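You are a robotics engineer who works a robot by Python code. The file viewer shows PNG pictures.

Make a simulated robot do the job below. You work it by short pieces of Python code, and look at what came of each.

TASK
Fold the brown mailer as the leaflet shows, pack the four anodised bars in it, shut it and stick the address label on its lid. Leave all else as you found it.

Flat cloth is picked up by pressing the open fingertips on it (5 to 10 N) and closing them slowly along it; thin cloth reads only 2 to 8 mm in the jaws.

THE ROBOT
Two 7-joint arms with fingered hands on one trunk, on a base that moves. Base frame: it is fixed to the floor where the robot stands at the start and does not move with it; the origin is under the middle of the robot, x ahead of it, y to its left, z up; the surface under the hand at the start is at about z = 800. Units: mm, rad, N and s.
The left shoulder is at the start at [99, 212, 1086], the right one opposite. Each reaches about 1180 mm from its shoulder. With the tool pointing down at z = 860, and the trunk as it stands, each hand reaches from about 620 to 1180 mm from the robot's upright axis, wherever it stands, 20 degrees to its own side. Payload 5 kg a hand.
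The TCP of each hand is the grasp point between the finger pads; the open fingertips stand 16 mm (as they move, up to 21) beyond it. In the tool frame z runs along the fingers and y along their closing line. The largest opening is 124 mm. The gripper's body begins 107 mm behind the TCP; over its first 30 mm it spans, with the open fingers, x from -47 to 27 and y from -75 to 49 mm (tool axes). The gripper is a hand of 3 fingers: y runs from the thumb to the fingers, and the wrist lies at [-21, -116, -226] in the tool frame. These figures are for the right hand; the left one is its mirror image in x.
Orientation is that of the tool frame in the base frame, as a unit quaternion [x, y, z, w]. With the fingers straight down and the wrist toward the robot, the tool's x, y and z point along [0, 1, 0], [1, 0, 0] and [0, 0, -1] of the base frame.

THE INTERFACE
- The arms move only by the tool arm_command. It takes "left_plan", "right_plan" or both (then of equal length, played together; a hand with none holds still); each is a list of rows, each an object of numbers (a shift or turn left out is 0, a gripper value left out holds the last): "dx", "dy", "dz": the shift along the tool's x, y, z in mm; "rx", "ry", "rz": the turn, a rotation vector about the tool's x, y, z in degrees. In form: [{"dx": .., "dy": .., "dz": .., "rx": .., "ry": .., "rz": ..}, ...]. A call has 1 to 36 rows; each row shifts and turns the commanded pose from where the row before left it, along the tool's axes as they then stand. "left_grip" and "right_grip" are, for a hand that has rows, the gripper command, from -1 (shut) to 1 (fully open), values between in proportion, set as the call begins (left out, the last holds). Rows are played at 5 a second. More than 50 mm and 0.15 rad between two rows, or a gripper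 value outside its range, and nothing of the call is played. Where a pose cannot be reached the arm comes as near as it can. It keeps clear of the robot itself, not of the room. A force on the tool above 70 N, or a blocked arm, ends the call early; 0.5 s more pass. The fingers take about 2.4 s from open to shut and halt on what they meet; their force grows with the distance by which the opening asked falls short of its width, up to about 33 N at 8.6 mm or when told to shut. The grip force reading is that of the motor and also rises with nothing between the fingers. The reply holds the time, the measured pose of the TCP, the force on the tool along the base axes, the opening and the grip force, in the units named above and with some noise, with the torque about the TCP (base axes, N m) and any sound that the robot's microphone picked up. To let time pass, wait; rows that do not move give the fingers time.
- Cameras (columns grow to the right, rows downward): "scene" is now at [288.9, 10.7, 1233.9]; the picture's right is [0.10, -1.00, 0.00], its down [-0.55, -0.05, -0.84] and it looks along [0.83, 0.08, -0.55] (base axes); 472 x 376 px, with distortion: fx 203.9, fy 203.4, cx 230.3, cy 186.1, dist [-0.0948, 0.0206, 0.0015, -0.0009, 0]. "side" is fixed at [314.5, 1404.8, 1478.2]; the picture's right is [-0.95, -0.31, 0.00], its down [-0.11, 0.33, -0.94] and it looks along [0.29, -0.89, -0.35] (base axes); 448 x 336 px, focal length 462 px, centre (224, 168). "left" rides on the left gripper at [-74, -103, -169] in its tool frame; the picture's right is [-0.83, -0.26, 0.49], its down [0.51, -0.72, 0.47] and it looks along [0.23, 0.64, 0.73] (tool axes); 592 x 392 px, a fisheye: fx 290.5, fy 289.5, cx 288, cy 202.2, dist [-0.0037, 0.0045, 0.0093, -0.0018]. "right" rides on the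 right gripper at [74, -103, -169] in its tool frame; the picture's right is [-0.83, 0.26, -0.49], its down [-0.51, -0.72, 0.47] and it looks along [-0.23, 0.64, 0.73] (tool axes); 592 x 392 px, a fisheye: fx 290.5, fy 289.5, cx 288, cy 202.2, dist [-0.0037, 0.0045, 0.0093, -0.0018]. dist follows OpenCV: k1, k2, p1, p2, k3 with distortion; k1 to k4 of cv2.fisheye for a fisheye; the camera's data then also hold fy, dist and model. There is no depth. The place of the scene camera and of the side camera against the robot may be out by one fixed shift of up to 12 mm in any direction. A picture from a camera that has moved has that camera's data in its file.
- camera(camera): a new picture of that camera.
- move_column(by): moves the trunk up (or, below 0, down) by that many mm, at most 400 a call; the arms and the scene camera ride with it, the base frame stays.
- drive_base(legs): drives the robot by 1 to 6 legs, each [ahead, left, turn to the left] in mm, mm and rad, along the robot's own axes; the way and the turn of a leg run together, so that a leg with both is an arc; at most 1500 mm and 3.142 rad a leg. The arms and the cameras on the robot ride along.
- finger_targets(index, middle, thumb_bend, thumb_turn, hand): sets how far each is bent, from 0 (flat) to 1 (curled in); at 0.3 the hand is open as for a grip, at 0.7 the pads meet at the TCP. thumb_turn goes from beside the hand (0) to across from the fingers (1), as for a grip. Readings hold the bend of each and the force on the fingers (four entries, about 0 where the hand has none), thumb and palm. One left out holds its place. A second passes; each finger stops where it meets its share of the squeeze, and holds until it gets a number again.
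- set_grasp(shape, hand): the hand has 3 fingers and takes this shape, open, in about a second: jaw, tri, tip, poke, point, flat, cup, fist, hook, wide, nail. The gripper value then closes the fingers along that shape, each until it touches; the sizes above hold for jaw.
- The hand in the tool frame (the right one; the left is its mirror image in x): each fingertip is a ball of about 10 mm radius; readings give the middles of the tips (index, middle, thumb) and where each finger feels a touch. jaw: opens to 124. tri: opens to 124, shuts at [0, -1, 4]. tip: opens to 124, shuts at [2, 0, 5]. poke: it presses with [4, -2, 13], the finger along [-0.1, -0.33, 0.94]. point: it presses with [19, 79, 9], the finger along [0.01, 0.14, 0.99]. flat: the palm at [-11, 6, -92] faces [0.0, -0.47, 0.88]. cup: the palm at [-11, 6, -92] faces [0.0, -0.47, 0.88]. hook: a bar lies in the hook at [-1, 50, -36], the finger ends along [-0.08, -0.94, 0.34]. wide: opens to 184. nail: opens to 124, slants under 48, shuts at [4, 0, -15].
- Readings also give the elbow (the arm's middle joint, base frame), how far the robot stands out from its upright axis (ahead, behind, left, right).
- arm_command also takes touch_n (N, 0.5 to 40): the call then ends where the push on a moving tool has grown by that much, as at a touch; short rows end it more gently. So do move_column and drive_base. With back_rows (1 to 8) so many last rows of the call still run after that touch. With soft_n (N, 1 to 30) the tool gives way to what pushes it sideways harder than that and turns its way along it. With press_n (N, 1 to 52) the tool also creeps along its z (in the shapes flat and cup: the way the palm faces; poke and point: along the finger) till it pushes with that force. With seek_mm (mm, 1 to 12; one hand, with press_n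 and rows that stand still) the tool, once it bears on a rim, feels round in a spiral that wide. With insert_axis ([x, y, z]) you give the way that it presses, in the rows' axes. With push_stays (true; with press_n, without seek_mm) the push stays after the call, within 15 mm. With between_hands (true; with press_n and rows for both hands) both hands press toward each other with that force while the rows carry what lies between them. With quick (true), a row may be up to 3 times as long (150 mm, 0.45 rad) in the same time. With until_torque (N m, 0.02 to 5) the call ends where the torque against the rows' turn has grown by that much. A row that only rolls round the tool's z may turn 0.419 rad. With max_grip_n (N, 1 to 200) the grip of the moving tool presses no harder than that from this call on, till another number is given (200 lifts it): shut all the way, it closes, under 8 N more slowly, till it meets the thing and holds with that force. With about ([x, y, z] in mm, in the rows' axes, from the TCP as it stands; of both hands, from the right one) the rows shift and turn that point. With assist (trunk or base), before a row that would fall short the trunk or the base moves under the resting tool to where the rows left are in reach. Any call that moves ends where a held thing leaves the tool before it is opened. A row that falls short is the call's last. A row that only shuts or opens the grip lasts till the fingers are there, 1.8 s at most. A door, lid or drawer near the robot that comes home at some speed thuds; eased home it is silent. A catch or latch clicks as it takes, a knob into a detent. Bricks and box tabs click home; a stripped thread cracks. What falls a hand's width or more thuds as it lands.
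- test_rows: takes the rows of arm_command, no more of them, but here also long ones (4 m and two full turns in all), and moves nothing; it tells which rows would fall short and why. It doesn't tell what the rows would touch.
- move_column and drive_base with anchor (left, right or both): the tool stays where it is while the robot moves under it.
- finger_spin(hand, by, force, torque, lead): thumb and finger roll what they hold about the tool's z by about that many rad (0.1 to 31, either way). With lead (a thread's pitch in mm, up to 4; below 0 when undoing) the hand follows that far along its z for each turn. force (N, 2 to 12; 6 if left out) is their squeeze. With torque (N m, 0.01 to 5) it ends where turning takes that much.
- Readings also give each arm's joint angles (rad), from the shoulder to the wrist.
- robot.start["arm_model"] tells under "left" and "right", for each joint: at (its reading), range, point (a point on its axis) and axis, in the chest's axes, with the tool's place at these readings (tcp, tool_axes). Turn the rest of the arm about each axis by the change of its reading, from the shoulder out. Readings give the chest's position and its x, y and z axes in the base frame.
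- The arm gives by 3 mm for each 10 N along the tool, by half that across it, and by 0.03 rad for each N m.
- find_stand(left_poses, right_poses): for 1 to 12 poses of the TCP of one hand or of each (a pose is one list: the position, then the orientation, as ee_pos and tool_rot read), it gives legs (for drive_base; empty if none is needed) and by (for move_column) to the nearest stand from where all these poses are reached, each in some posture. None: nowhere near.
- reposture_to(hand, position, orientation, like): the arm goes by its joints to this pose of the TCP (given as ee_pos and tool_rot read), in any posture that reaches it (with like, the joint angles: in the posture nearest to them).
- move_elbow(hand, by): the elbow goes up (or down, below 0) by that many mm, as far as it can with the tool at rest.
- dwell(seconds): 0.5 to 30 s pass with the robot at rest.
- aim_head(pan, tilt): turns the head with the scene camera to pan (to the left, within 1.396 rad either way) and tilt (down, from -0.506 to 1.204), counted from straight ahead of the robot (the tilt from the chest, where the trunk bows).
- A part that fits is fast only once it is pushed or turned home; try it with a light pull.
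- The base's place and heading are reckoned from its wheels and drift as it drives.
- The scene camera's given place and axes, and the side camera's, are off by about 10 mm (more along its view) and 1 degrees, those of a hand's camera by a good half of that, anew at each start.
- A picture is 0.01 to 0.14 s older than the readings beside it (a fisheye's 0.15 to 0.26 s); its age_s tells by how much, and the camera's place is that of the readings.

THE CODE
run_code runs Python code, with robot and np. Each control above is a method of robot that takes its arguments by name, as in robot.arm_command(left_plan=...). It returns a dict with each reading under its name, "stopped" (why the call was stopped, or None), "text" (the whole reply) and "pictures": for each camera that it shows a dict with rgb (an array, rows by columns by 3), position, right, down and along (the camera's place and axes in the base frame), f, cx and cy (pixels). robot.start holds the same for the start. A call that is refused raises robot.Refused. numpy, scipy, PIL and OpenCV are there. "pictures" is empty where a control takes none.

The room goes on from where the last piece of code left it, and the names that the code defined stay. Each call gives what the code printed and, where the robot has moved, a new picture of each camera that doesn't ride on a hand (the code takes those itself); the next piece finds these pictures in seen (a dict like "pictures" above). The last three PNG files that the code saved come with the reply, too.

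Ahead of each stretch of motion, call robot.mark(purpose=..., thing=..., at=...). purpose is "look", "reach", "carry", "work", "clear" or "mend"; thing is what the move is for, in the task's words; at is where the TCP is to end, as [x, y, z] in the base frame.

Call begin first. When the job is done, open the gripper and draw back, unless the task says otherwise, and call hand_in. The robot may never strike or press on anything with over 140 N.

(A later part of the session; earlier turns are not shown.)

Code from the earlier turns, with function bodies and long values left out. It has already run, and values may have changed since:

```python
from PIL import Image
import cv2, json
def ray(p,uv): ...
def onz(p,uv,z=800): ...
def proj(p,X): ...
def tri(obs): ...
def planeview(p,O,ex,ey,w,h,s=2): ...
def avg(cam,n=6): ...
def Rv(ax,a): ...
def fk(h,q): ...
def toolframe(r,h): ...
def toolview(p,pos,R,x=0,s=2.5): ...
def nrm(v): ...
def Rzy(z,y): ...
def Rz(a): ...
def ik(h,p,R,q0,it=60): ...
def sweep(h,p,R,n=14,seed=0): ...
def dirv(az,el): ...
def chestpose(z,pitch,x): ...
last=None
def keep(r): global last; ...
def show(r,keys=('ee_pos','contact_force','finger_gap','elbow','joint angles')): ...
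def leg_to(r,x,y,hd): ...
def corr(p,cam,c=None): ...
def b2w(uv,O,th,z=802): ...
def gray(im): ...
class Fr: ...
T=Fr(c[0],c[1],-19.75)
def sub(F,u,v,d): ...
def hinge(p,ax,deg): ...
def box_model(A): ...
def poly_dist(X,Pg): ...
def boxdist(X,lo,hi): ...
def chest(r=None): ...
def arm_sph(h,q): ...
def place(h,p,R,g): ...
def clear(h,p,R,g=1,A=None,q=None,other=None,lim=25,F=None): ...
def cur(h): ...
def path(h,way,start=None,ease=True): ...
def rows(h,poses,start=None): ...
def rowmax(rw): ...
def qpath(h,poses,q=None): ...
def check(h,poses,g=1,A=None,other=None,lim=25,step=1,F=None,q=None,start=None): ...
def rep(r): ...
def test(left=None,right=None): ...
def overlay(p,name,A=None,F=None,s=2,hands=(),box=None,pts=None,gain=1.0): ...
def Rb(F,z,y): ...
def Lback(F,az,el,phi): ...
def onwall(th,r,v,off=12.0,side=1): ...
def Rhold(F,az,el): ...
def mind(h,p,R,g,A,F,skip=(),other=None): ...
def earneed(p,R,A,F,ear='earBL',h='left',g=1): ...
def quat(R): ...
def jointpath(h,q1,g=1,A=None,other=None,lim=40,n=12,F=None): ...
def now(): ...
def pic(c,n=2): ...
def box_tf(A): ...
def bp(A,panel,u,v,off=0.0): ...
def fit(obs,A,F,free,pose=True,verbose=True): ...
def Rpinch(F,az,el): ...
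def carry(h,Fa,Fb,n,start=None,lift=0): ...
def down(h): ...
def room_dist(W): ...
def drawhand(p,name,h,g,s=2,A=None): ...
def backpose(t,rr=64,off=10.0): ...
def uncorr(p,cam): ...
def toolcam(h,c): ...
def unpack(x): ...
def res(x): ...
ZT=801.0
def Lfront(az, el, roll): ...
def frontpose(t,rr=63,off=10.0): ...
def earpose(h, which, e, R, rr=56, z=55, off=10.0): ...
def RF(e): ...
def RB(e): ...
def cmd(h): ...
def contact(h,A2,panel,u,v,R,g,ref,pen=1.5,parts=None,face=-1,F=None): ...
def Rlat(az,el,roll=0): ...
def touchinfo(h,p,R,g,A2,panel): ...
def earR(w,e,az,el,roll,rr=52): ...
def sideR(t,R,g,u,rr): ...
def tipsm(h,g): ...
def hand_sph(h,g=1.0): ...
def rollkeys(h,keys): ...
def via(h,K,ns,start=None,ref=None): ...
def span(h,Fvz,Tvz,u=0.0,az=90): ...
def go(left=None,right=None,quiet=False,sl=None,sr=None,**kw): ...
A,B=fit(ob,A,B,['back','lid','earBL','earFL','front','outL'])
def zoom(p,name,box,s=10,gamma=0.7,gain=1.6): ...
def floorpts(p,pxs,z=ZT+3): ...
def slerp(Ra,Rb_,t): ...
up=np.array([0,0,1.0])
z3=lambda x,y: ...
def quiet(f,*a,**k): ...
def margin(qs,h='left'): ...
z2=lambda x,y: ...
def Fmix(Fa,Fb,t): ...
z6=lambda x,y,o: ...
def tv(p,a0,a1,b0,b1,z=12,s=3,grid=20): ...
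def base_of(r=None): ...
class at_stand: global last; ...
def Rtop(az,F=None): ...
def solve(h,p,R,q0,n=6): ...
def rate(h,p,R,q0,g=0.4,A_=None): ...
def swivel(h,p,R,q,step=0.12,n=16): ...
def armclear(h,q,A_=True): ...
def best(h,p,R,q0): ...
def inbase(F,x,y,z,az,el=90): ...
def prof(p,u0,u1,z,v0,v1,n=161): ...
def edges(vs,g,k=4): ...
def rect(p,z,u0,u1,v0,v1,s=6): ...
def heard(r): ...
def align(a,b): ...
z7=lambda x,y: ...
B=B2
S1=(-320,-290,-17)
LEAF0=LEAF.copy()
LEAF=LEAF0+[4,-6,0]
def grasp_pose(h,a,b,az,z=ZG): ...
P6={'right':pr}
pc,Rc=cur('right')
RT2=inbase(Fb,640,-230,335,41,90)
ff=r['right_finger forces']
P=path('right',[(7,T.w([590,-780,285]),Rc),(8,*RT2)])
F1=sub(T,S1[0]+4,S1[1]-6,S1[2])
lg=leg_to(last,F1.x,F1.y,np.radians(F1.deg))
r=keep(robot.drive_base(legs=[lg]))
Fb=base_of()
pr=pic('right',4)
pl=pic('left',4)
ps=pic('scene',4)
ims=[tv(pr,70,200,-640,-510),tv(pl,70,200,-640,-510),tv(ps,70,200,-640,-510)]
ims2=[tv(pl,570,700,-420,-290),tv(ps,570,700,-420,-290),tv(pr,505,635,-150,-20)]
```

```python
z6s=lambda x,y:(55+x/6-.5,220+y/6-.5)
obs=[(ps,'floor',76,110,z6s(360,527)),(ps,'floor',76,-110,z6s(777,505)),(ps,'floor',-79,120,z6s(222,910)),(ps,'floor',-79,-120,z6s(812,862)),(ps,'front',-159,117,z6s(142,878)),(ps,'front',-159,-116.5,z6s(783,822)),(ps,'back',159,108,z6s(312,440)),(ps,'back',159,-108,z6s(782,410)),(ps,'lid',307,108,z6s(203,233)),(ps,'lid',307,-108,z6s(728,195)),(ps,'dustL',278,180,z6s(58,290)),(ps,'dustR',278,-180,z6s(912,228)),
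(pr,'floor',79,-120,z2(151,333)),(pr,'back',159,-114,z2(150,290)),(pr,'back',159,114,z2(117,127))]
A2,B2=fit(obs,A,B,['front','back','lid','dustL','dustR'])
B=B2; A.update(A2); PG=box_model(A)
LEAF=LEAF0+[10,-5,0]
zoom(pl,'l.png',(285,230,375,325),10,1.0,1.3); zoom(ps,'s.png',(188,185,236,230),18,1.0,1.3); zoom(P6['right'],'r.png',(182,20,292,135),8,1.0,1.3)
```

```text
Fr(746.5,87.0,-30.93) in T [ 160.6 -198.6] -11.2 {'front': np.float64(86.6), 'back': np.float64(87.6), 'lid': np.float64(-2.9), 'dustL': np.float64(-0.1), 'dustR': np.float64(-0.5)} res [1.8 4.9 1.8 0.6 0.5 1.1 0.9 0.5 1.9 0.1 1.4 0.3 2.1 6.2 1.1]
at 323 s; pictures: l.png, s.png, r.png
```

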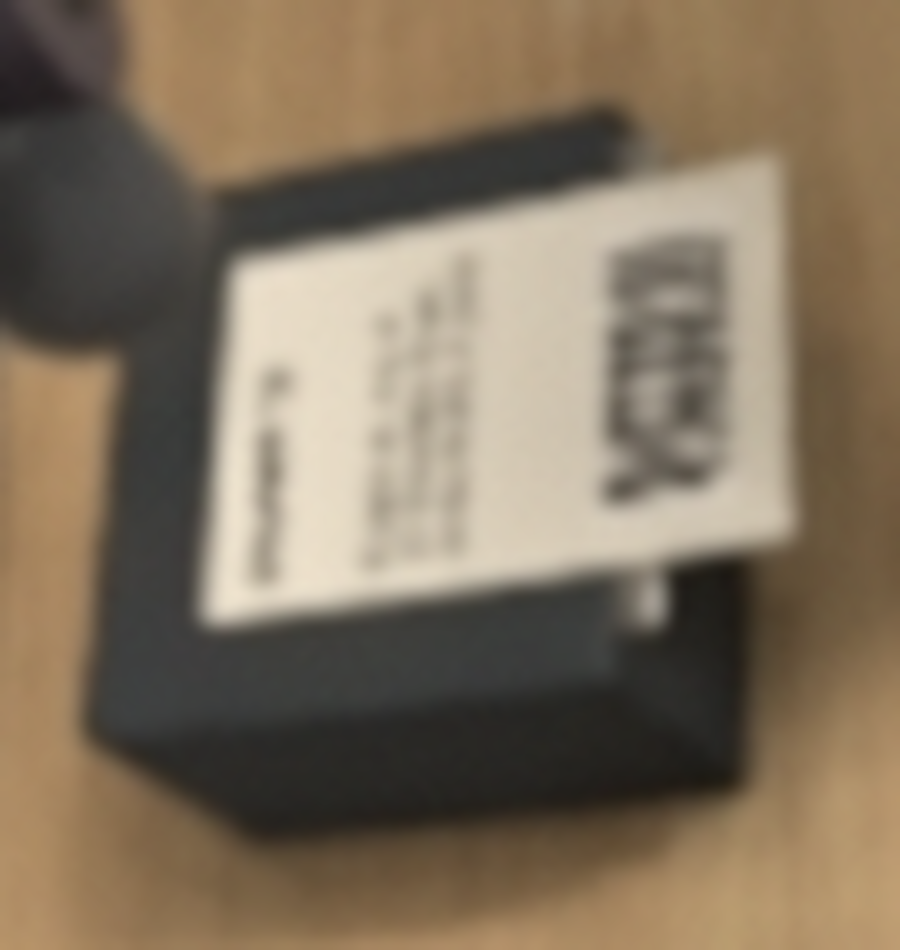

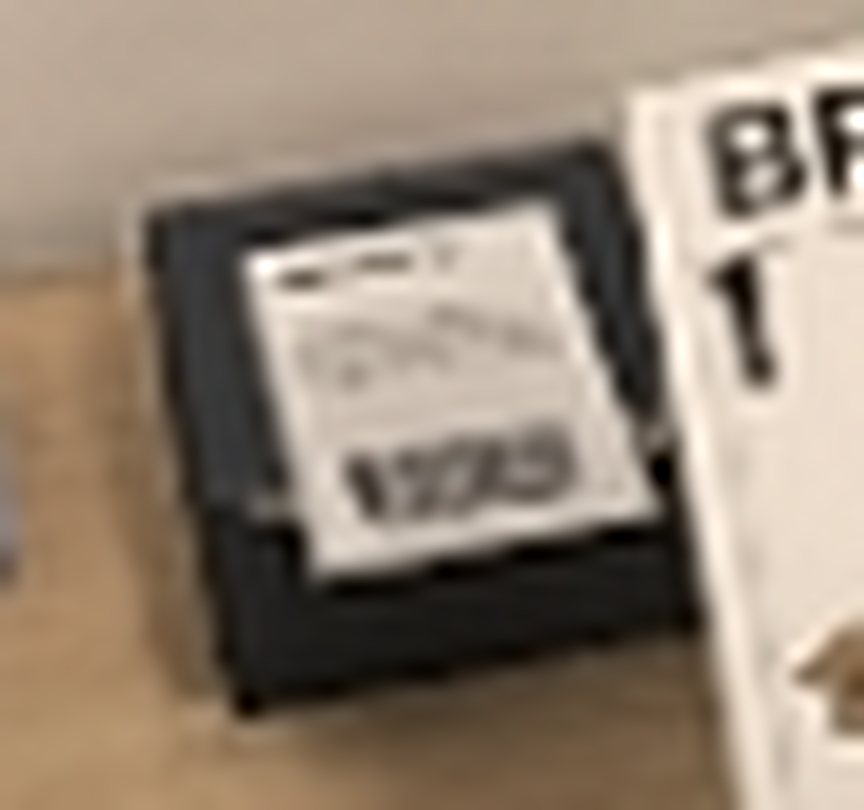

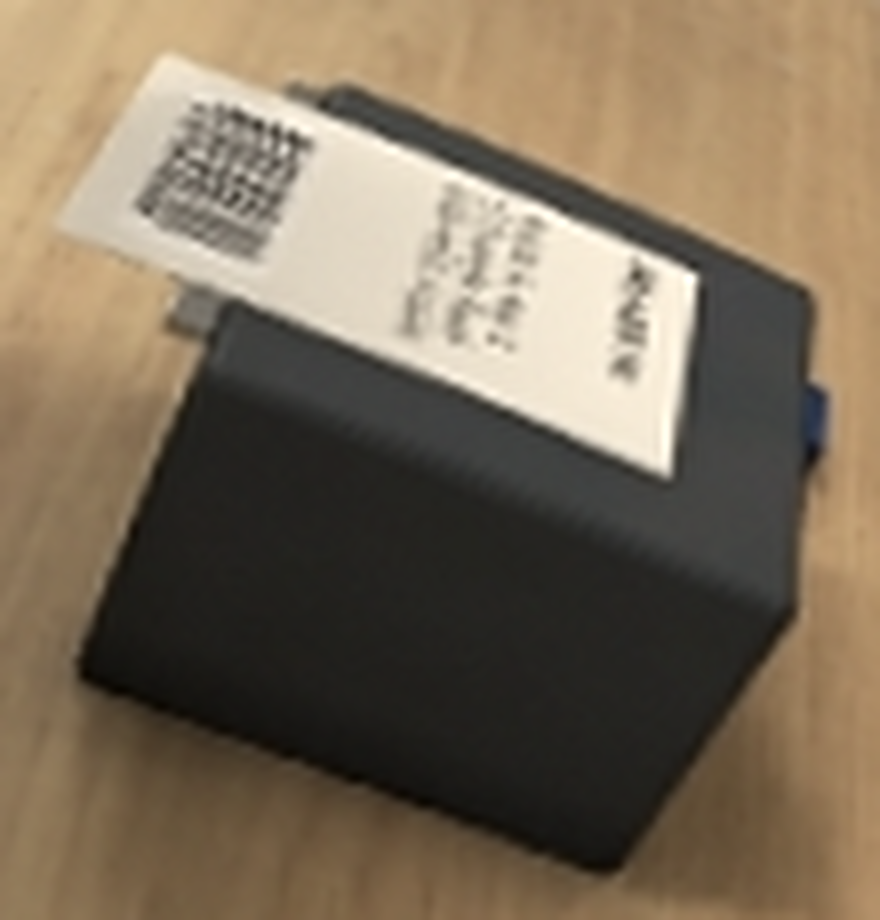

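```python
zl=lambda x,y:(285+x/10-.5,230+y/10-.5); zs=lambda x,y:(188+x/18-.5,185+y/18-.5); zr=lambda x,y:(182+x/8-.5,20+y/8-.5)
p6=dict(P6['right']); p6['position']=p6['position']+T.R@np.array([5,3,0])
LAB={}
for n,a,b,c in [('FL',(800,540),(312,582),(165,50)),('FR',(780,152),(660,515),(55,228)),('BL',(198,630),(238,256),(702,268)),('BR',(230,262),(552,200),(672,480))]:
    X,e=tri([(pl,zl(*a)),(ps,zs(*b)),(p6,zr(*c))]); LAB[n]=X; X2,e2=tri([(pl,zl(*a)),(ps,zs(*b))]); print(n,np.round(T.l(X),1),np.round(np.linalg.norm(e,axis=1),1),np.round(T.l(X2),1))
print('size',np.linalg.norm(LAB['FL']-LAB['FR']),np.linalg.norm(LAB['FL']-LAB['BL']))
print('disp foot L',np.round(T.l(onz(pl,np.array([zl(745,790),zl(245,838)]),ZT))),'top BL',np.round(T.l(tri([(pl,zl(85,722)),(ps,zs(142,208)),(p6,zr(812,288))])[0])),'top FL',np.round(T.l(tri([(pl,zl(620,685)),(ps,zs(195,505)),(p6,zr(340,85))])[0])))
```

```text
FL [ 492.5 -434.9   74.3] [1.9 0.  1.9] [ 488.2 -433.9   78.3]
FR [ 490.1 -512.8   74.9] [1.3 0.1 2. ] [ 487.4 -512.1   76.8]
BL [ 608.1 -439.6   75.5] [1.  0.1 1.1] [ 606.  -439.1   76.7]
BR [ 605.2 -518.4   75.5] [1.2 0.3 1. ] [ 601.6 -516.7   78.7]
size 77.92272160579395 115.77934816034048
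disp foot L [[ 526. -417.    0.]
 [ 635. -423.    0.]] top BL [ 634. -423.   74.] top FL [ 527. -415.   71.]
at 323 s; pictures: none, as the robot has not moved
```

```python
DR=np.array([10,-5,0.0])
def room_dist(W):
    X=T.l(W); Y=X-DR
    return {'bench':np.minimum(boxdist(Y,[0,-1450,-40],[700,0,0]),boxdist(Y,[25,-1450,-900],[700,-25,-35])),'cart':np.min([boxdist(Y,[228,200,-900],[720,900,170]),boxdist(Y,[198,235,-900],[720,900,140]),boxdist(Y,[272,140,62],[680,215,94])],axis=0),'leaflet':poly_dist(X,LEAF),'wall':715-Y[:,0],'disp':boxdist(X,[520,-545,0],[636,-420,75]),'label':boxdist(X,[489,-516,73],[526,-434,77])}
for g in (0.32,0.56,1):
    S_,nm=hand_sph('left',g); k=np.array([x.startswith('idx') for x in nm]); print(g,np.round(tipsm('left',g)[0],1),'outer',(S_[k,1]+S_[k,3]).max())
qL=np.array(last['left_joint angles'])
for az,gap,off,a in [(-88,70,14,632),(-80,70,12,634),(-72,66,8,634),(-62,58,0,634)]:
    R=Rtop(az); p=T.w([a,-359,15])-R@np.array([3.5,off,0]); tp=T.l(tipsm('left',gap/124)@R.T+p)
    Pq=path('left',[(6,p+up*150,R),(5,p,R)]); qs=qpath('left',Pq); q=qs[-1][0]
    print(az,'tip gaps',np.round(np.abs(tp[:,1]+359)-24.5,1),'a',np.round(tp[:,0]),[x for x in clear('left',p,R,gap/124,A,q,None,60) if 'bench' not in x],round(qs[-1][1],1),np.round(q,2),'|',best('left',p,R,q)[1])
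```

```text
0.32 [-8.5 29.5  7.5] outer 66.52
0.56 [-8.5 44.2  7.7] outer 75.16
1 [-8.5 71.   4.5] outer 91.5
-88 tip gaps [ 6.3  5.5 34.8] a [621. 646. 626.] ['wall:wrist:22', 'disp:idx:-1', 'lid:arm:-0', 'tuck:arm:-3', 'dustL:arm:-16'] 0.1 [ 1.4   0.42 -0.72  0.81  1.39 -1.29 -1.16] | nat -16dustL best 68wall dz156 el0.8
-80 tip gaps [ 9.5  5.3 31.5] a [628. 652. 621.] ['wall:wrist:38', 'disp:idx:-4', 'lid:arm:12', 'tuck:arm:14', 'dustL:arm:-27'] 0.1 [ 1.36  0.44 -0.71  0.9   1.33 -1.22 -0.98] | nat -27dustL best 82wall dz173 el0.9
-72 tip gaps [12.   4.4 23.4] a [633. 657. 615.] ['wall:mid:49', 'disp:idx:-7', 'lid:arm:22', 'tuck:arm:27', 'dustL:arm:-35'] 0.1 [ 1.33  0.46 -0.71  0.99  1.26 -1.15 -0.79] | nat -35dustL best 97wall dz188 el1.0
-62 tip gaps [15.2  3.7  8.8] a [641. 663. 612.] ['wall:mid:38', 'disp:idx:-2', 'lid:arm:20', 'tuck:arm:24', 'dustL:arm:-40'] 0.1 [ 1.31  0.48 -0.73  1.06  1.15 -1.08 -0.55] | nat -40dustL best 111wall dz254 el1.1
at 323 s; pictures: none, as the robot has not moved
```

```python
def place_pose(h,u,v,z):
    R=Rtop(90 if h=='right' else -90,B); c=np.array([-3.5 if h=='right' else 3.5,-2.0,0]); return B.w([u,v,z])-R@c,R
pp,Rpl=place_pose('right',6,-33,21)
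pc,Rc=cur('right')
P=path('right',[(8,B.w([-5,-170,190]),slerp(Rc,Rpl,0.7)),(5,pp+up*92,Rpl),(5,pp,Rpl)])
qe=check('right',P,0.22,A,lim=22,other=place('left',*cur('left'),0)[0])
print(clear('right',pp,Rpl,0.34,A,qe,None,25)); test(right=P)
```

```text
right 18 rows, max (np.float64(63.8), np.float64(0.112))
   15 ['floor:thb_tip:21']  
   16 ['bench:thb_tip:6', 'floor:thb_tip:3', 'dustR:wrist:20']  
   17 ['bench:thb_tip:-1', 'floor:thb_tip:-4', 'dustR:wrist:17']  
   q end [ 1.13  0.35 -1.25  2.03  0.99 -1.23 -0.24] elbow [ -49. -727.  145.]
['bench:thb_tip:-1', 'floor:thb_tip:-4', 'lid:wrist:22', 'tuck:wrist:24', 'dustR:wrist:17', 'stripR:thb:20', 'inR:thb:20']
test: every row is in reach
right fingertips at the last pose, as now bent (base frame): [[736.0, 80.0, 817.0], [757.0, 69.0, 817.0], [721.0, 38.0, 819.0]]
at 325 s; pictures: scene, side
```

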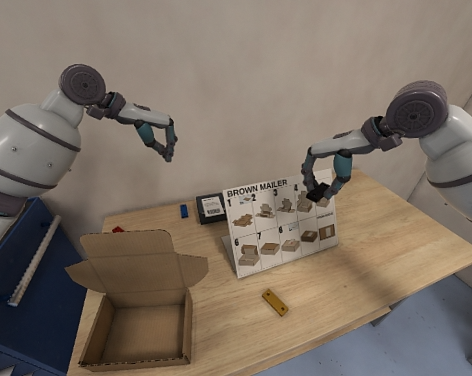

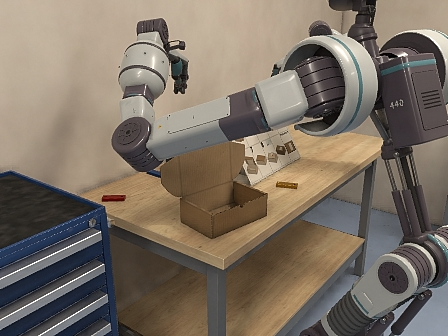

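```python
P=path('right',[(11,B.w([-10,-150,185]),slerp(Rc,Rpl,0.75)),(5,pp+up*88,Rpl),(5,pp+up*3,Rpl)])
print(rowmax(rows('right',P)))
robot.mark(purpose='carry',thing='black bar',at=(pp-up*3).tolist())
r=go(right=P,left=[cur('left')],left_grip=96/92-1,quiet=True)
r=go(right=path('right',[(2,pp-up*8,Rpl)],start=P[-1],ease=False),sr=P[-1],touch_n=3)
pr=pic('right',2); overlay(pr,'r.png',A,s=2,gain=1.4)
```

```text
(np.float64(48.9), np.float64(0.088))
t 330.8 stopped: stopped in row 2 (right hand): the force on the tool changed by as much as was asked; the commanded pose now lies on the row's line, as far along as the tool got
  left tcp(B) [320.  -74.4 369.3] tips [[341, -129, 372], [362, -117, 373], [293, -23, 356]] F [-0.3  0.2  0.3] ff [0.0, 0.1, 0.0, 0.0, 0.0, 0.0] gap 96.9 q [1.43, 0.74, -0.54, 1.78, 1.4, -1.47, -0.2]
  right tcp(B) [  4.3 -31.3  19.2] tips [[-6, -12, 14], [20, -12, 15], [4, -56, 17]] F [-0.3  0.2  0.3] ff [9.0, 4.5, 0.0, 0.0, 14.0, 0.0] gap 24.1 q [1.13, 0.34, -1.25, 2.02, 0.99, -1.23, -0.24]
  > right_touch: [[9.9, 12.9, 5.1], [-16.0, 12.8, 5.6], [0.1, -18.0, 3.7]]
  > right joints allow a turn about the tool's z of: [2.443, -3.316]
  > stopped in row 2 (right hand): the force on the tool changed by as much as was asked; the commanded pose now lies on the row's line, as far along as the tool got
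at 331 s; pictures: scene, side, r.png
```

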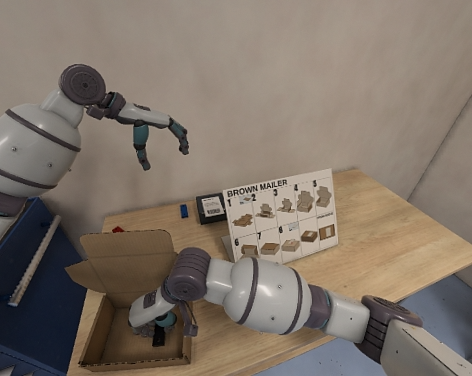

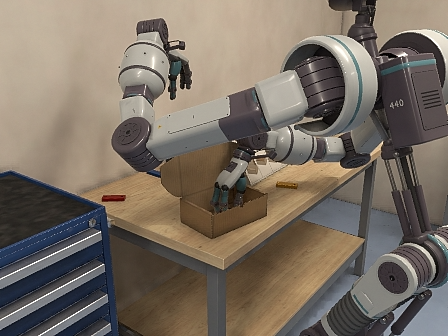

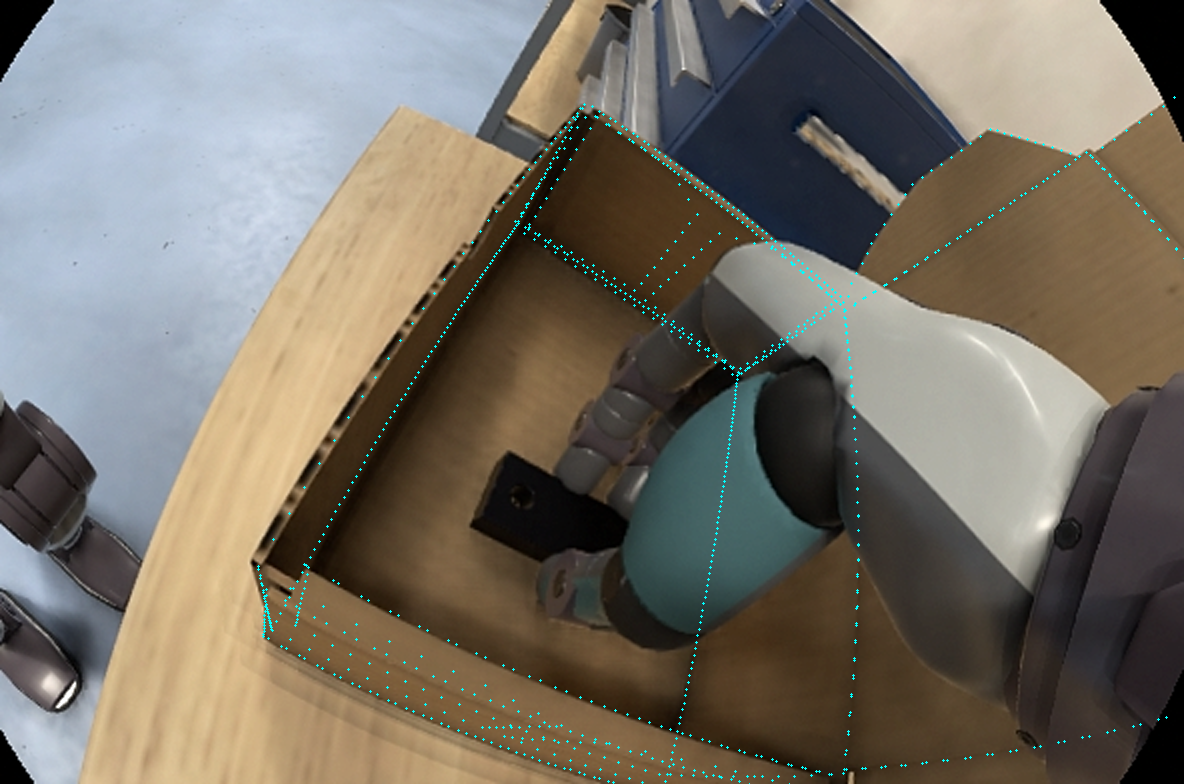

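```python
import inspect
ps=pic('scene'); pr=pic('right'); pl=pic('left')
overlay(ps,'s.png',s=2); overlay(pr,'r.png',s=2); overlay(pl,'l.png',s=2)
```

```text
at 331 s; pictures: s.png, r.png, l.png
```

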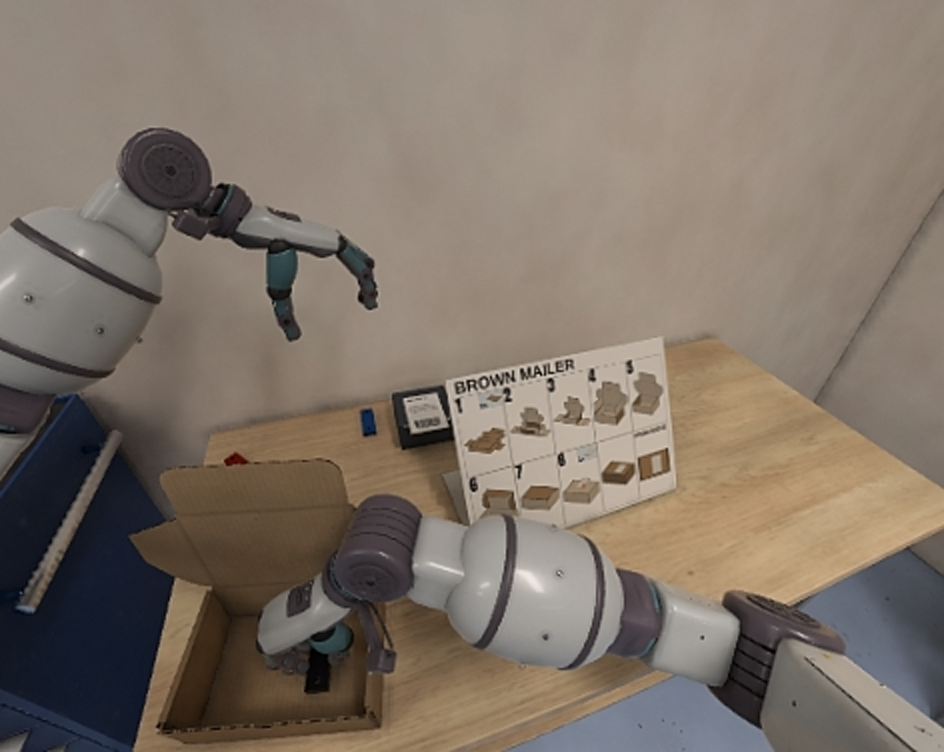

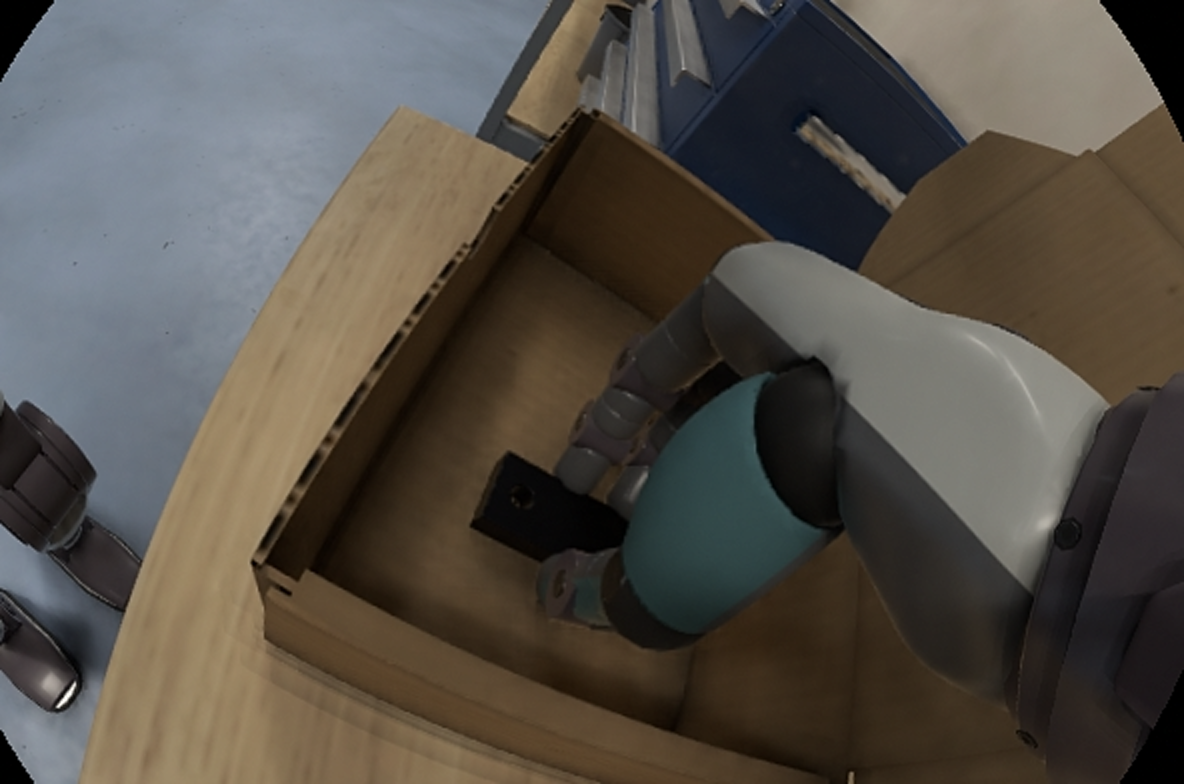

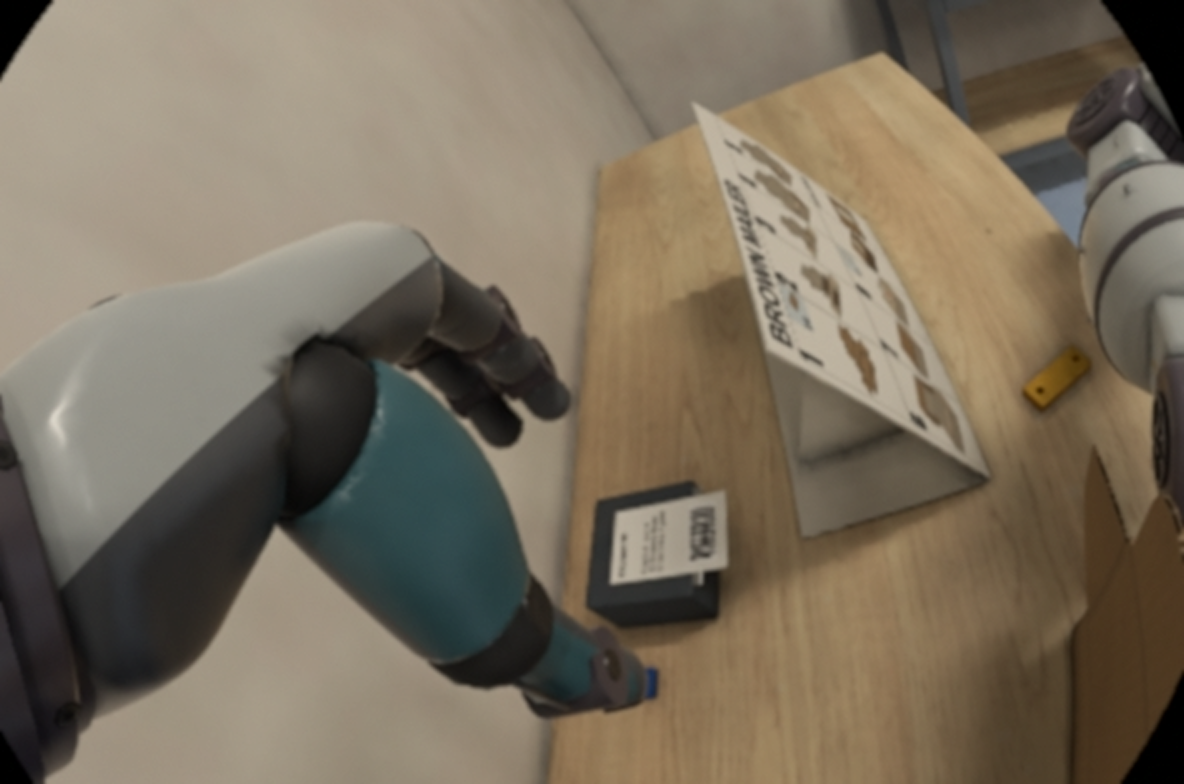

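```python
pR,RR0=cur('right')
pg,Rg=grasp_pose('right',136,-568,112,z=15)
print(B.l(pg))
rel=[(pR,RR0)]*2+path('right',[(4,pR+[0,0,105],None),(4,B.w([-25,-150,150]),slerp(RR0,Rg,0.4)),(6,pg+[0,0,75],Rg)])
oth=np.vstack([place('left',*cur('left'),0.8)[0],arm_sph('left',np.array(last['left_joint angles']))])
qg=check('right',rel,52/124,A,oth,lim=25)
check('right',path('right',[(4,pg,Rg)],start=rel[-1]),52/124,A,None,lim=25,q=qg,start=rel[-1])
test(right=rel)
Image.fromarray(np.hstack([np.array(tv(pl,60,220,-650,-490,z=12,s=4))])).save('a.png')
```

```text
[  44.53359753 -369.1019028    15.        ]
right 16 rows, max (np.float64(53.3), np.float64(0.076))
   0 ['bench:thb_tip:-3', 'floor:thb_tip:-6', 'lid:wrist:20', 'tuck:wrist:22', 'earBR:thb:25', 'dustR:wrist:15', 'stripR:thb:19', 'inR:thb:18']  
   1 ['bench:thb_tip:-3', 'floor:thb_tip:-6', 'lid:wrist:20', 'tuck:wrist:22', 'earBR:thb:25', 'dustR:wrist:15', 'stripR:thb:19', 'inR:thb:18']  
   2 ['bench:thb_tip:11', 'floor:thb_tip:8', 'lid:wrist:22', 'tuck:wrist:23', 'dustR:wrist:19', 'stripR:thb:20', 'inR:thb:20']  
   3 ['stripR:thb:23', 'inR:thb:23']  
   q end [ 1.21  0.86 -0.98  2.    1.74 -1.53 -1.26] elbow [-171. -911.  263.]
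right 4 rows, max (np.float64(25.8), np.float64(0.0))
   2 ['bench:thb_tip:4']  
   3 ['bench:thb_tip:-7']  
   q end [ 1.13  0.84 -1.03  1.93  1.66 -1.47 -1.35] elbow [-182. -900.  237.]
test: every row is in reach
right fingertips at the last pose, as now bent (base frame): [[585.0, -232.0, 886.0], [610.0, -230.0, 886.0], [596.0, -276.0, 888.0]]
at 331 s; pictures: scene, side, a.png
```

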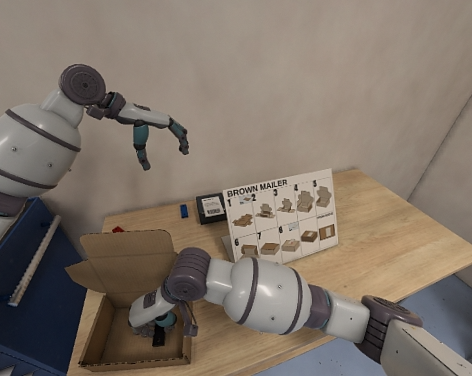

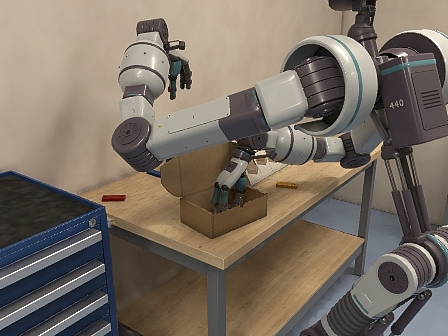

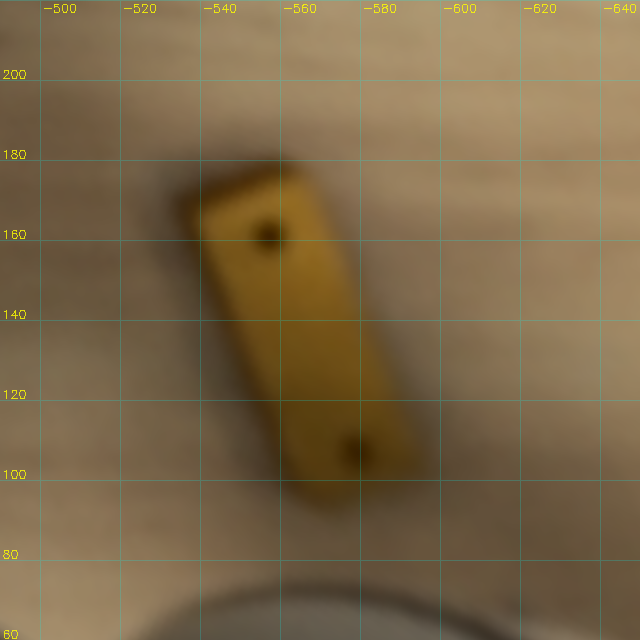

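```python
rel=[(pR,RR0)]*2+path('right',[(4,pR+[0,0,105],None),(5,B.w([-25,-150,150]),slerp(RR0,Rg,0.4)),(7,pg+[0,0,60],Rg)])
print(rowmax(rows('right',rel)))
robot.mark(purpose='clear',thing='black bar',at=(pR+[0,0,105]).tolist())
r=go(right=rel[:6],right_grip=52/62-1)
if not r['stopped']:
    robot.mark(purpose='reach',thing='gold bar',at=pg.tolist())
    r=go(right=rel[6:],sr=rel[5])
pr=pic('right'); overlay(pr,'r.png',s=2,pts=np.array([T.w([136,-568,12])]))
Image.fromarray(np.array(tv(pr,60,220,-650,-490,z=12,s=4))).save('a.png')
```

```text
(np.float64(46.3), np.float64(0.066))
t 333.6 stopped: None
  left tcp(B) [319.8 -74.5 369.3] tips [[340, -129, 372], [362, -117, 373], [292, -23, 356]] F [-0.7  0.   0.5] ff [0.0, 0.1, 0.1, 0.1, 0.1, 0.1] gap 96.9 q [1.43, 0.74, -0.54, 1.78, 1.4, -1.47, -0.2]
  right tcp(B) [  2.7 -31.4 122.8] tips [[-6, 3, 118], [19, 5, 118], [3, -68, 120]] F [0.  0.  0.4] ff [0.1, 0.0, 0.1, 0.0, 0.0, 0.0] gap 52.9 q [1.24, 0.3, -1.16, 2.12, 1.09, -1.37, -0.13]
  > right joints allow a turn about the tool's z of: [1.396, -3.316]
t 336.4 stopped: None
  left tcp(B) [319.9 -74.3 369.6] tips [[340, -129, 372], [362, -117, 373], [292, -23, 356]] F [-0.5  0.1 -0.7] ff [0.0, 0.0, 0.0, 0.0, 0.1, 0.0] gap 96.9 q [1.43, 0.74, -0.54, 1.78, 1.4, -1.47, -0.2]
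  right tcp(B) [  44.4 -368.9   74.7] tips [[19, -344, 70], [38, -329, 70], [65, -399, 72]] F [ 0.5 -0.6  0. ] ff [0.1, 0.0, 0.0, 0.1, 0.0, 0.1] gap 52.9 q [1.17, 0.85, -0.97, 1.99, 1.71, -1.53, -1.28]
  > right joints allow a turn about the tool's z of: [2.618, -2.443]
at 336 s; pictures: scene, side, r.png, a.png
```

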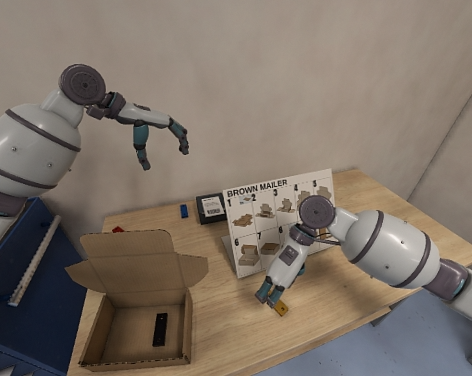

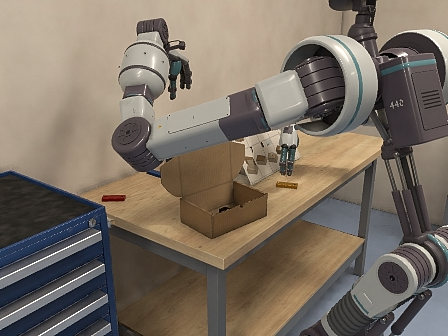

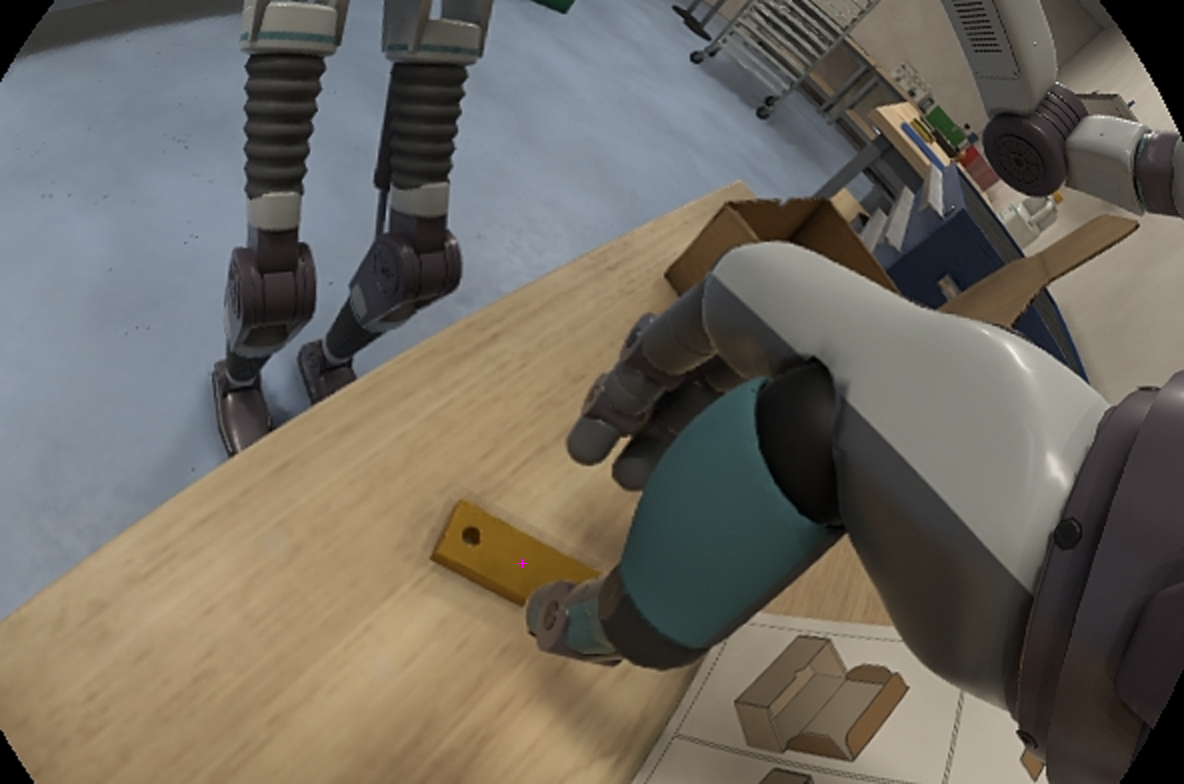

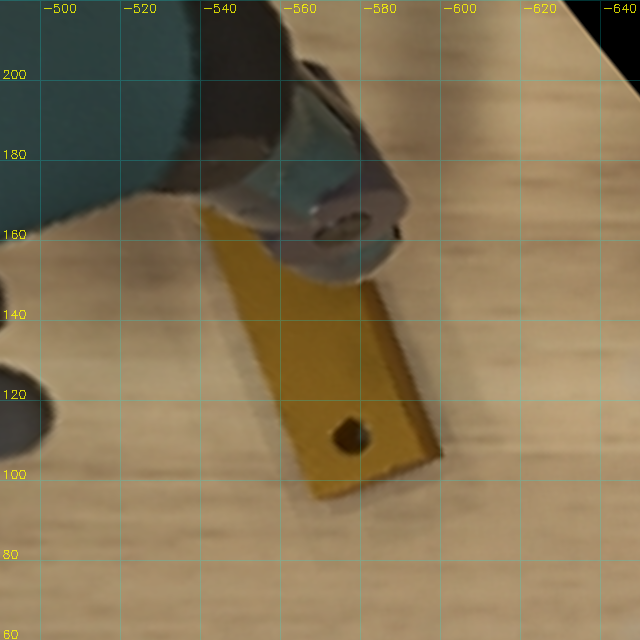

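```python
pg,Rg=grasp_pose('right',137,-567,112,z=19)
robot.mark(purpose='reach',thing='gold bar',at=(pg-[0,0,4]).tolist())
r=go(right=path('right',[(4,pg,Rg)]),quiet=True)
r=go(right=[(pg-[0,0,3],Rg),(pg-[0,0,5],Rg),(pg-[0,0,6],Rg)],press_n=3,sr=(pg,Rg))
```

```text
t 338.8 stopped: None
  left tcp(B) [319.6 -74.3 369.4] tips [[340, -129, 372], [362, -117, 373], [292, -23, 356]] F [ 0.3  0.3 -0.3] ff [0.0, 0.0, 0.0, 0.0, 0.0, 0.1] gap 96.9 q [1.43, 0.74, -0.54, 1.78, 1.4, -1.47, -0.2]
  right tcp(B) [  44.3 -368.1   15.1] tips [[17, -343, 10], [38, -330, 10], [65, -399, 13]] F [1.2 0.6 8.5] ff [8.2, 0.0, 0.0, 0.0, 0.0, 0.0] gap 52.1 q [1.12, 0.83, -1.01, 1.93, 1.65, -1.48, -1.34]
  > right_touch: [[14.5, 35.5, 15.7], -, -]
  > right joints allow a turn about the tool's z of: [3.84, -2.443]
at 339 s; pictures: scene, side
```

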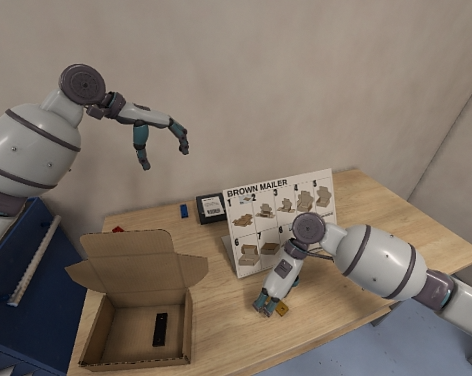

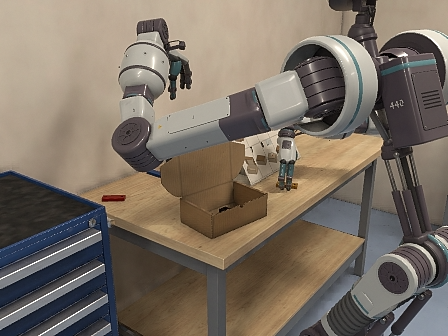

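```python
robot.mark(purpose='reach',thing='gold bar',at=cur('right')[0].tolist())
r=keep(robot.arm_command(right_plan=[{}]*7,right_grip=-1,max_grip_n=14,press_n=2.5)); rep(r)
p0,R0=cur('right')
if r['right_finger_gap']>18:
    robot.mark(purpose='carry',thing='gold bar',at=place_pose('right',6,-33,31)[0].tolist())
    r=go(right=[(p0+[0,0,z],R0) for z in (6,16,32)])
pr=pic('right'); overlay(pr,'r.png',s=2)
```

```text
t 340.6 stopped: None
  left tcp(B) [319.8 -74.5 369.5] tips [[340, -129, 372], [362, -117, 373], [292, -23, 356]] F [ 0.   0.4 -0.4] ff [0.0, 0.0, 0.0, 0.1, 0.1, 0.0] gap 96.9 q [1.43, 0.74, -0.54, 1.78, 1.4, -1.47, -0.2]
  right tcp(B) [  44.3 -367.4   14.4] tips [[27, -355, 10], [46, -342, 11], [57, -388, 12]] F [-0.9 -1.1 -0.2] ff [7.4, 4.1, 0.1, 0.0, 12.0, 0.0] gap 26.3 q [1.12, 0.83, -1.02, 1.93, 1.65, -1.48, -1.34]
  > left_mean force: [0.05, 0.14, 0.01]
  > right_mean force: [0.25, 0.54, 3.07]
  > right_touch: [[7.2, 13.7, 5.8], [-15.5, 12.8, 4.5], [-0.5, -17.3, 4.4]]
  > right joints allow a turn about the tool's z of: [3.84, -2.443]
t 341.6 stopped: None
  left tcp(B) [319.7 -74.4 369.7] tips [[340, -129, 372], [362, -117, 373], [292, -23, 357]] F [-0.1  0.4  0.5] ff [0.1, 0.2, 0.0, 0.1, 0.0, 0.0] gap 96.9 q [1.43, 0.74, -0.54, 1.78, 1.4, -1.47, -0.2]
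  right tcp(B) [  44.7 -367.3   47.2] tips [[26, -356, 43], [47, -341, 43], [58, -388, 45]] F [ 0.2 -0.2 -0.2] ff [7.2, 4.6, 0.1, 0.1, 11.5, 0.0] gap 26.2 q [1.15, 0.84, -0.99, 1.97, 1.68, -1.51, -1.3]
  > right_touch: [[9.2, 12.7, 4.5], [-16.3, 12.7, 4.1], [-0.2, -17.0, 3.3]]
  > right joints allow a turn about the tool's z of: [2.793, -2.443]
at 342 s; pictures: scene, side, r.png
```

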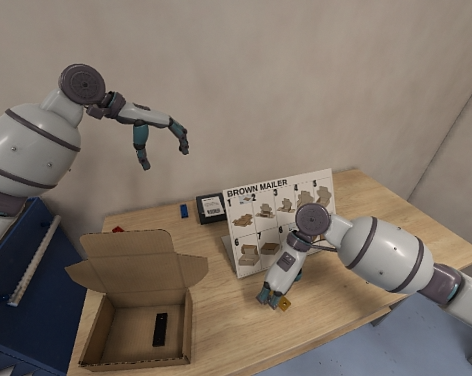

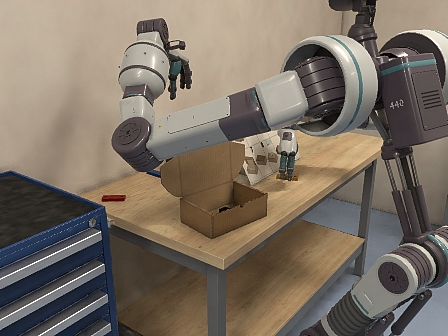

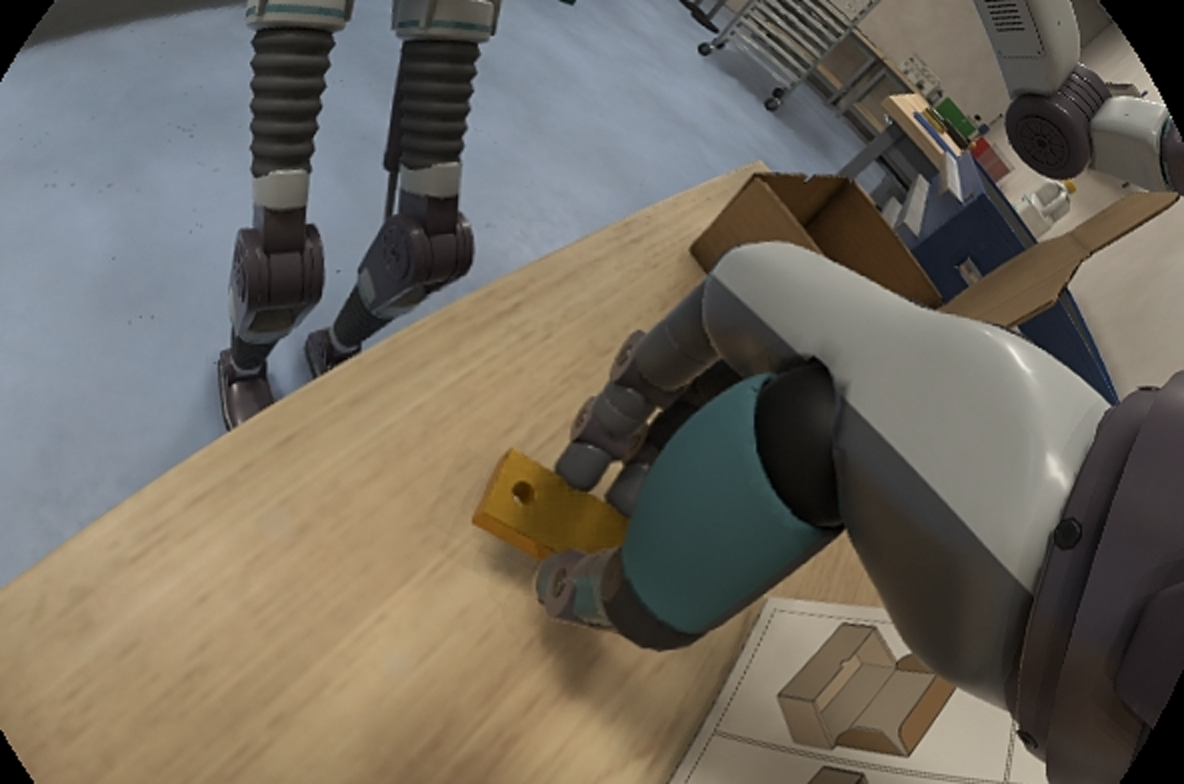

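```python
ps=pic('scene')
def bview(p,z,u0=-100,u1=100,v0=-130,v1=130,s=4,name='a.png',gain=1.5):
    im=planeview(p,B.w([u1,v1,z]),-B.R[:,1],-B.R[:,0],v1-v0,u1-u0,s)
    im=np.ascontiguousarray(np.clip(im.astype(float)*gain,0,255).astype(np.uint8))
    for u in range(int(np.ceil(u0/20))*20,u1,20):
        y=int((u1-u)*s); cv2.line(im,(0,y),(im.shape[1],y),(0,200,200),1); cv2.putText(im,str(u),(2,y-2),0,0.4,(255,255,0),1)
    for v in range(int(np.ceil(v0/20))*20,v1,20):
        x=int((v1-v)*s); cv2.line(im,(x,0),(x,im.shape[0]),(0,200,200),1); cv2.putText(im,str(v),(x+2,12),0,0.4,(255,255,0),1)
    Image.fromarray(im).save(name)
bview(ps,15)
pp,Rp=place_pose('right',6,-33,38)
p0,R0=cur('right')
car=path('right',[(5,B.w([0,-235,130]),slerp(R0,Rp,0.4)),(5,B.w([-5,-70,135]),slerp(R0,Rp,0.95)),(3,pp+[0,0,60],Rp),(4,pp,Rp)])
check('right',car,28/124,A,oth,lim=25)
```

```text
right 17 rows, max (np.float64(42.4), np.float64(0.078))
   15 ['bench:thb_tip:23', 'floor:thb_tip:20']  
   16 ['bench:thb_tip:16', 'floor:thb_tip:13', 'lid:wrist:25', 'dustR:wrist:23', 'stripR:thb:25', 'inR:thb:25']  
   q end [ 1.15  0.34 -1.23  2.05  1.   -1.26 -0.23] elbow [ -44. -725.  147.]
at 342 s; pictures: a.png
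```

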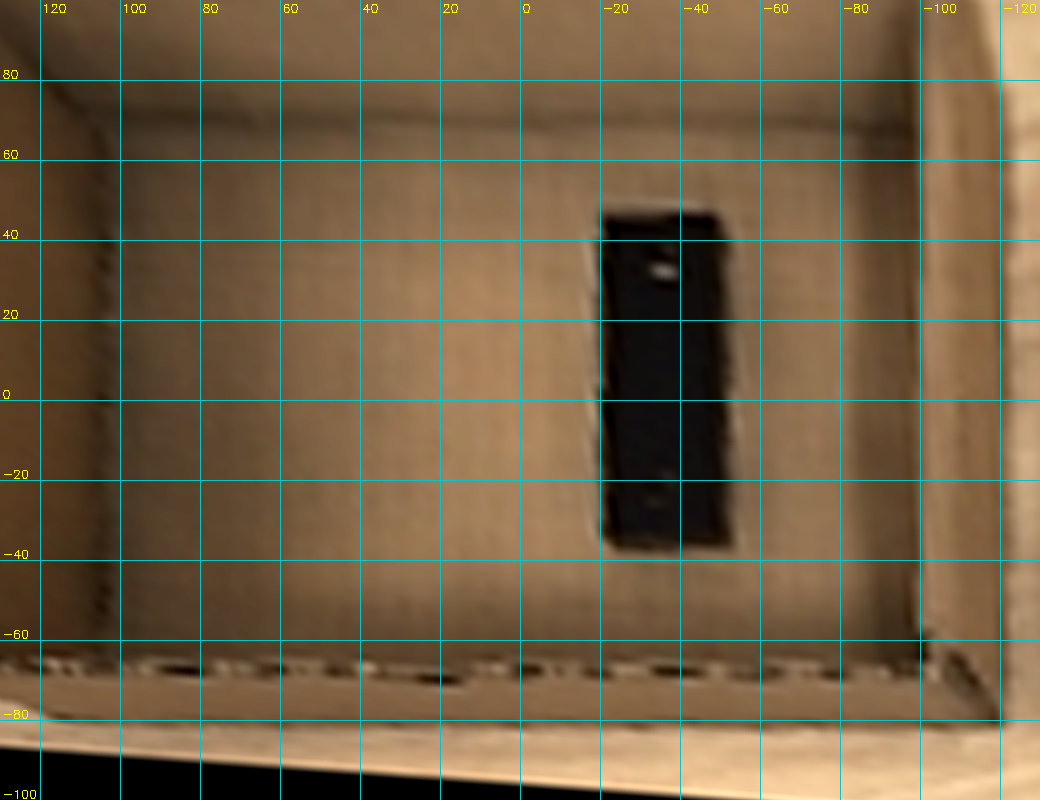

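```python
pp,Rp=place_pose('right',6,-34,36)
car=path('right',[(5,B.w([0,-235,130]),slerp(R0,Rp,0.4)),(5,B.w([-5,-70,135]),slerp(R0,Rp,0.95)),(3,pp+[0,0,60],Rp),(4,pp,Rp)])
robot.mark(purpose='carry',thing='gold bar',at=(pp-[0,0,5]).tolist())
r=go(right=car,quiet=True)
if not r['stopped']:
    r=go(right=[(pp-[0,0,z],Rp) for z in (2,4,6,8)],touch_n=3,sr=(pp,Rp))
else: rep(r)
pr=pic('right'); overlay(pr,'r.png',s=2,gain=1.5)
```

```text
t 347.1 stopped: stopped in row 4 (right hand): the force on the tool changed by as much as was asked; the commanded pose now lies on the row's line, as far along as the tool got
  left tcp(B) [319.8 -74.5 369.4] tips [[340, -129, 372], [362, -117, 373], [292, -23, 356]] F [ 0.6 -0.6  0.1] ff [0.0, 0.1, 0.1, 0.0, 0.0, 0.0] gap 96.9 q [1.43, 0.74, -0.54, 1.78, 1.4, -1.47, -0.2]
  right tcp(B) [ -0.3 -31.3  30.1] tips [[-10, -12, 26], [16, -10, 26], [0, -55, 27]] F [-0.2  0.3  1.2] ff [7.4, 4.7, 0.0, 0.0, 11.9, 0.0] gap 26.3 q [1.14, 0.34, -1.23, 2.05, 0.99, -1.26, -0.24]
  > right_touch: [[9.5, 12.1, 3.7], [-15.9, 12.8, 4.0], [0.1, -17.4, 3.4]]
  > right joints allow a turn about the tool's z of: [2.443, -3.316]
  > stopped in row 4 (right hand): the force on the tool changed by as much as was asked; the commanded pose now lies on the row's line, as far along as the tool got
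at 347 s; pictures: scene, side, r.png
```

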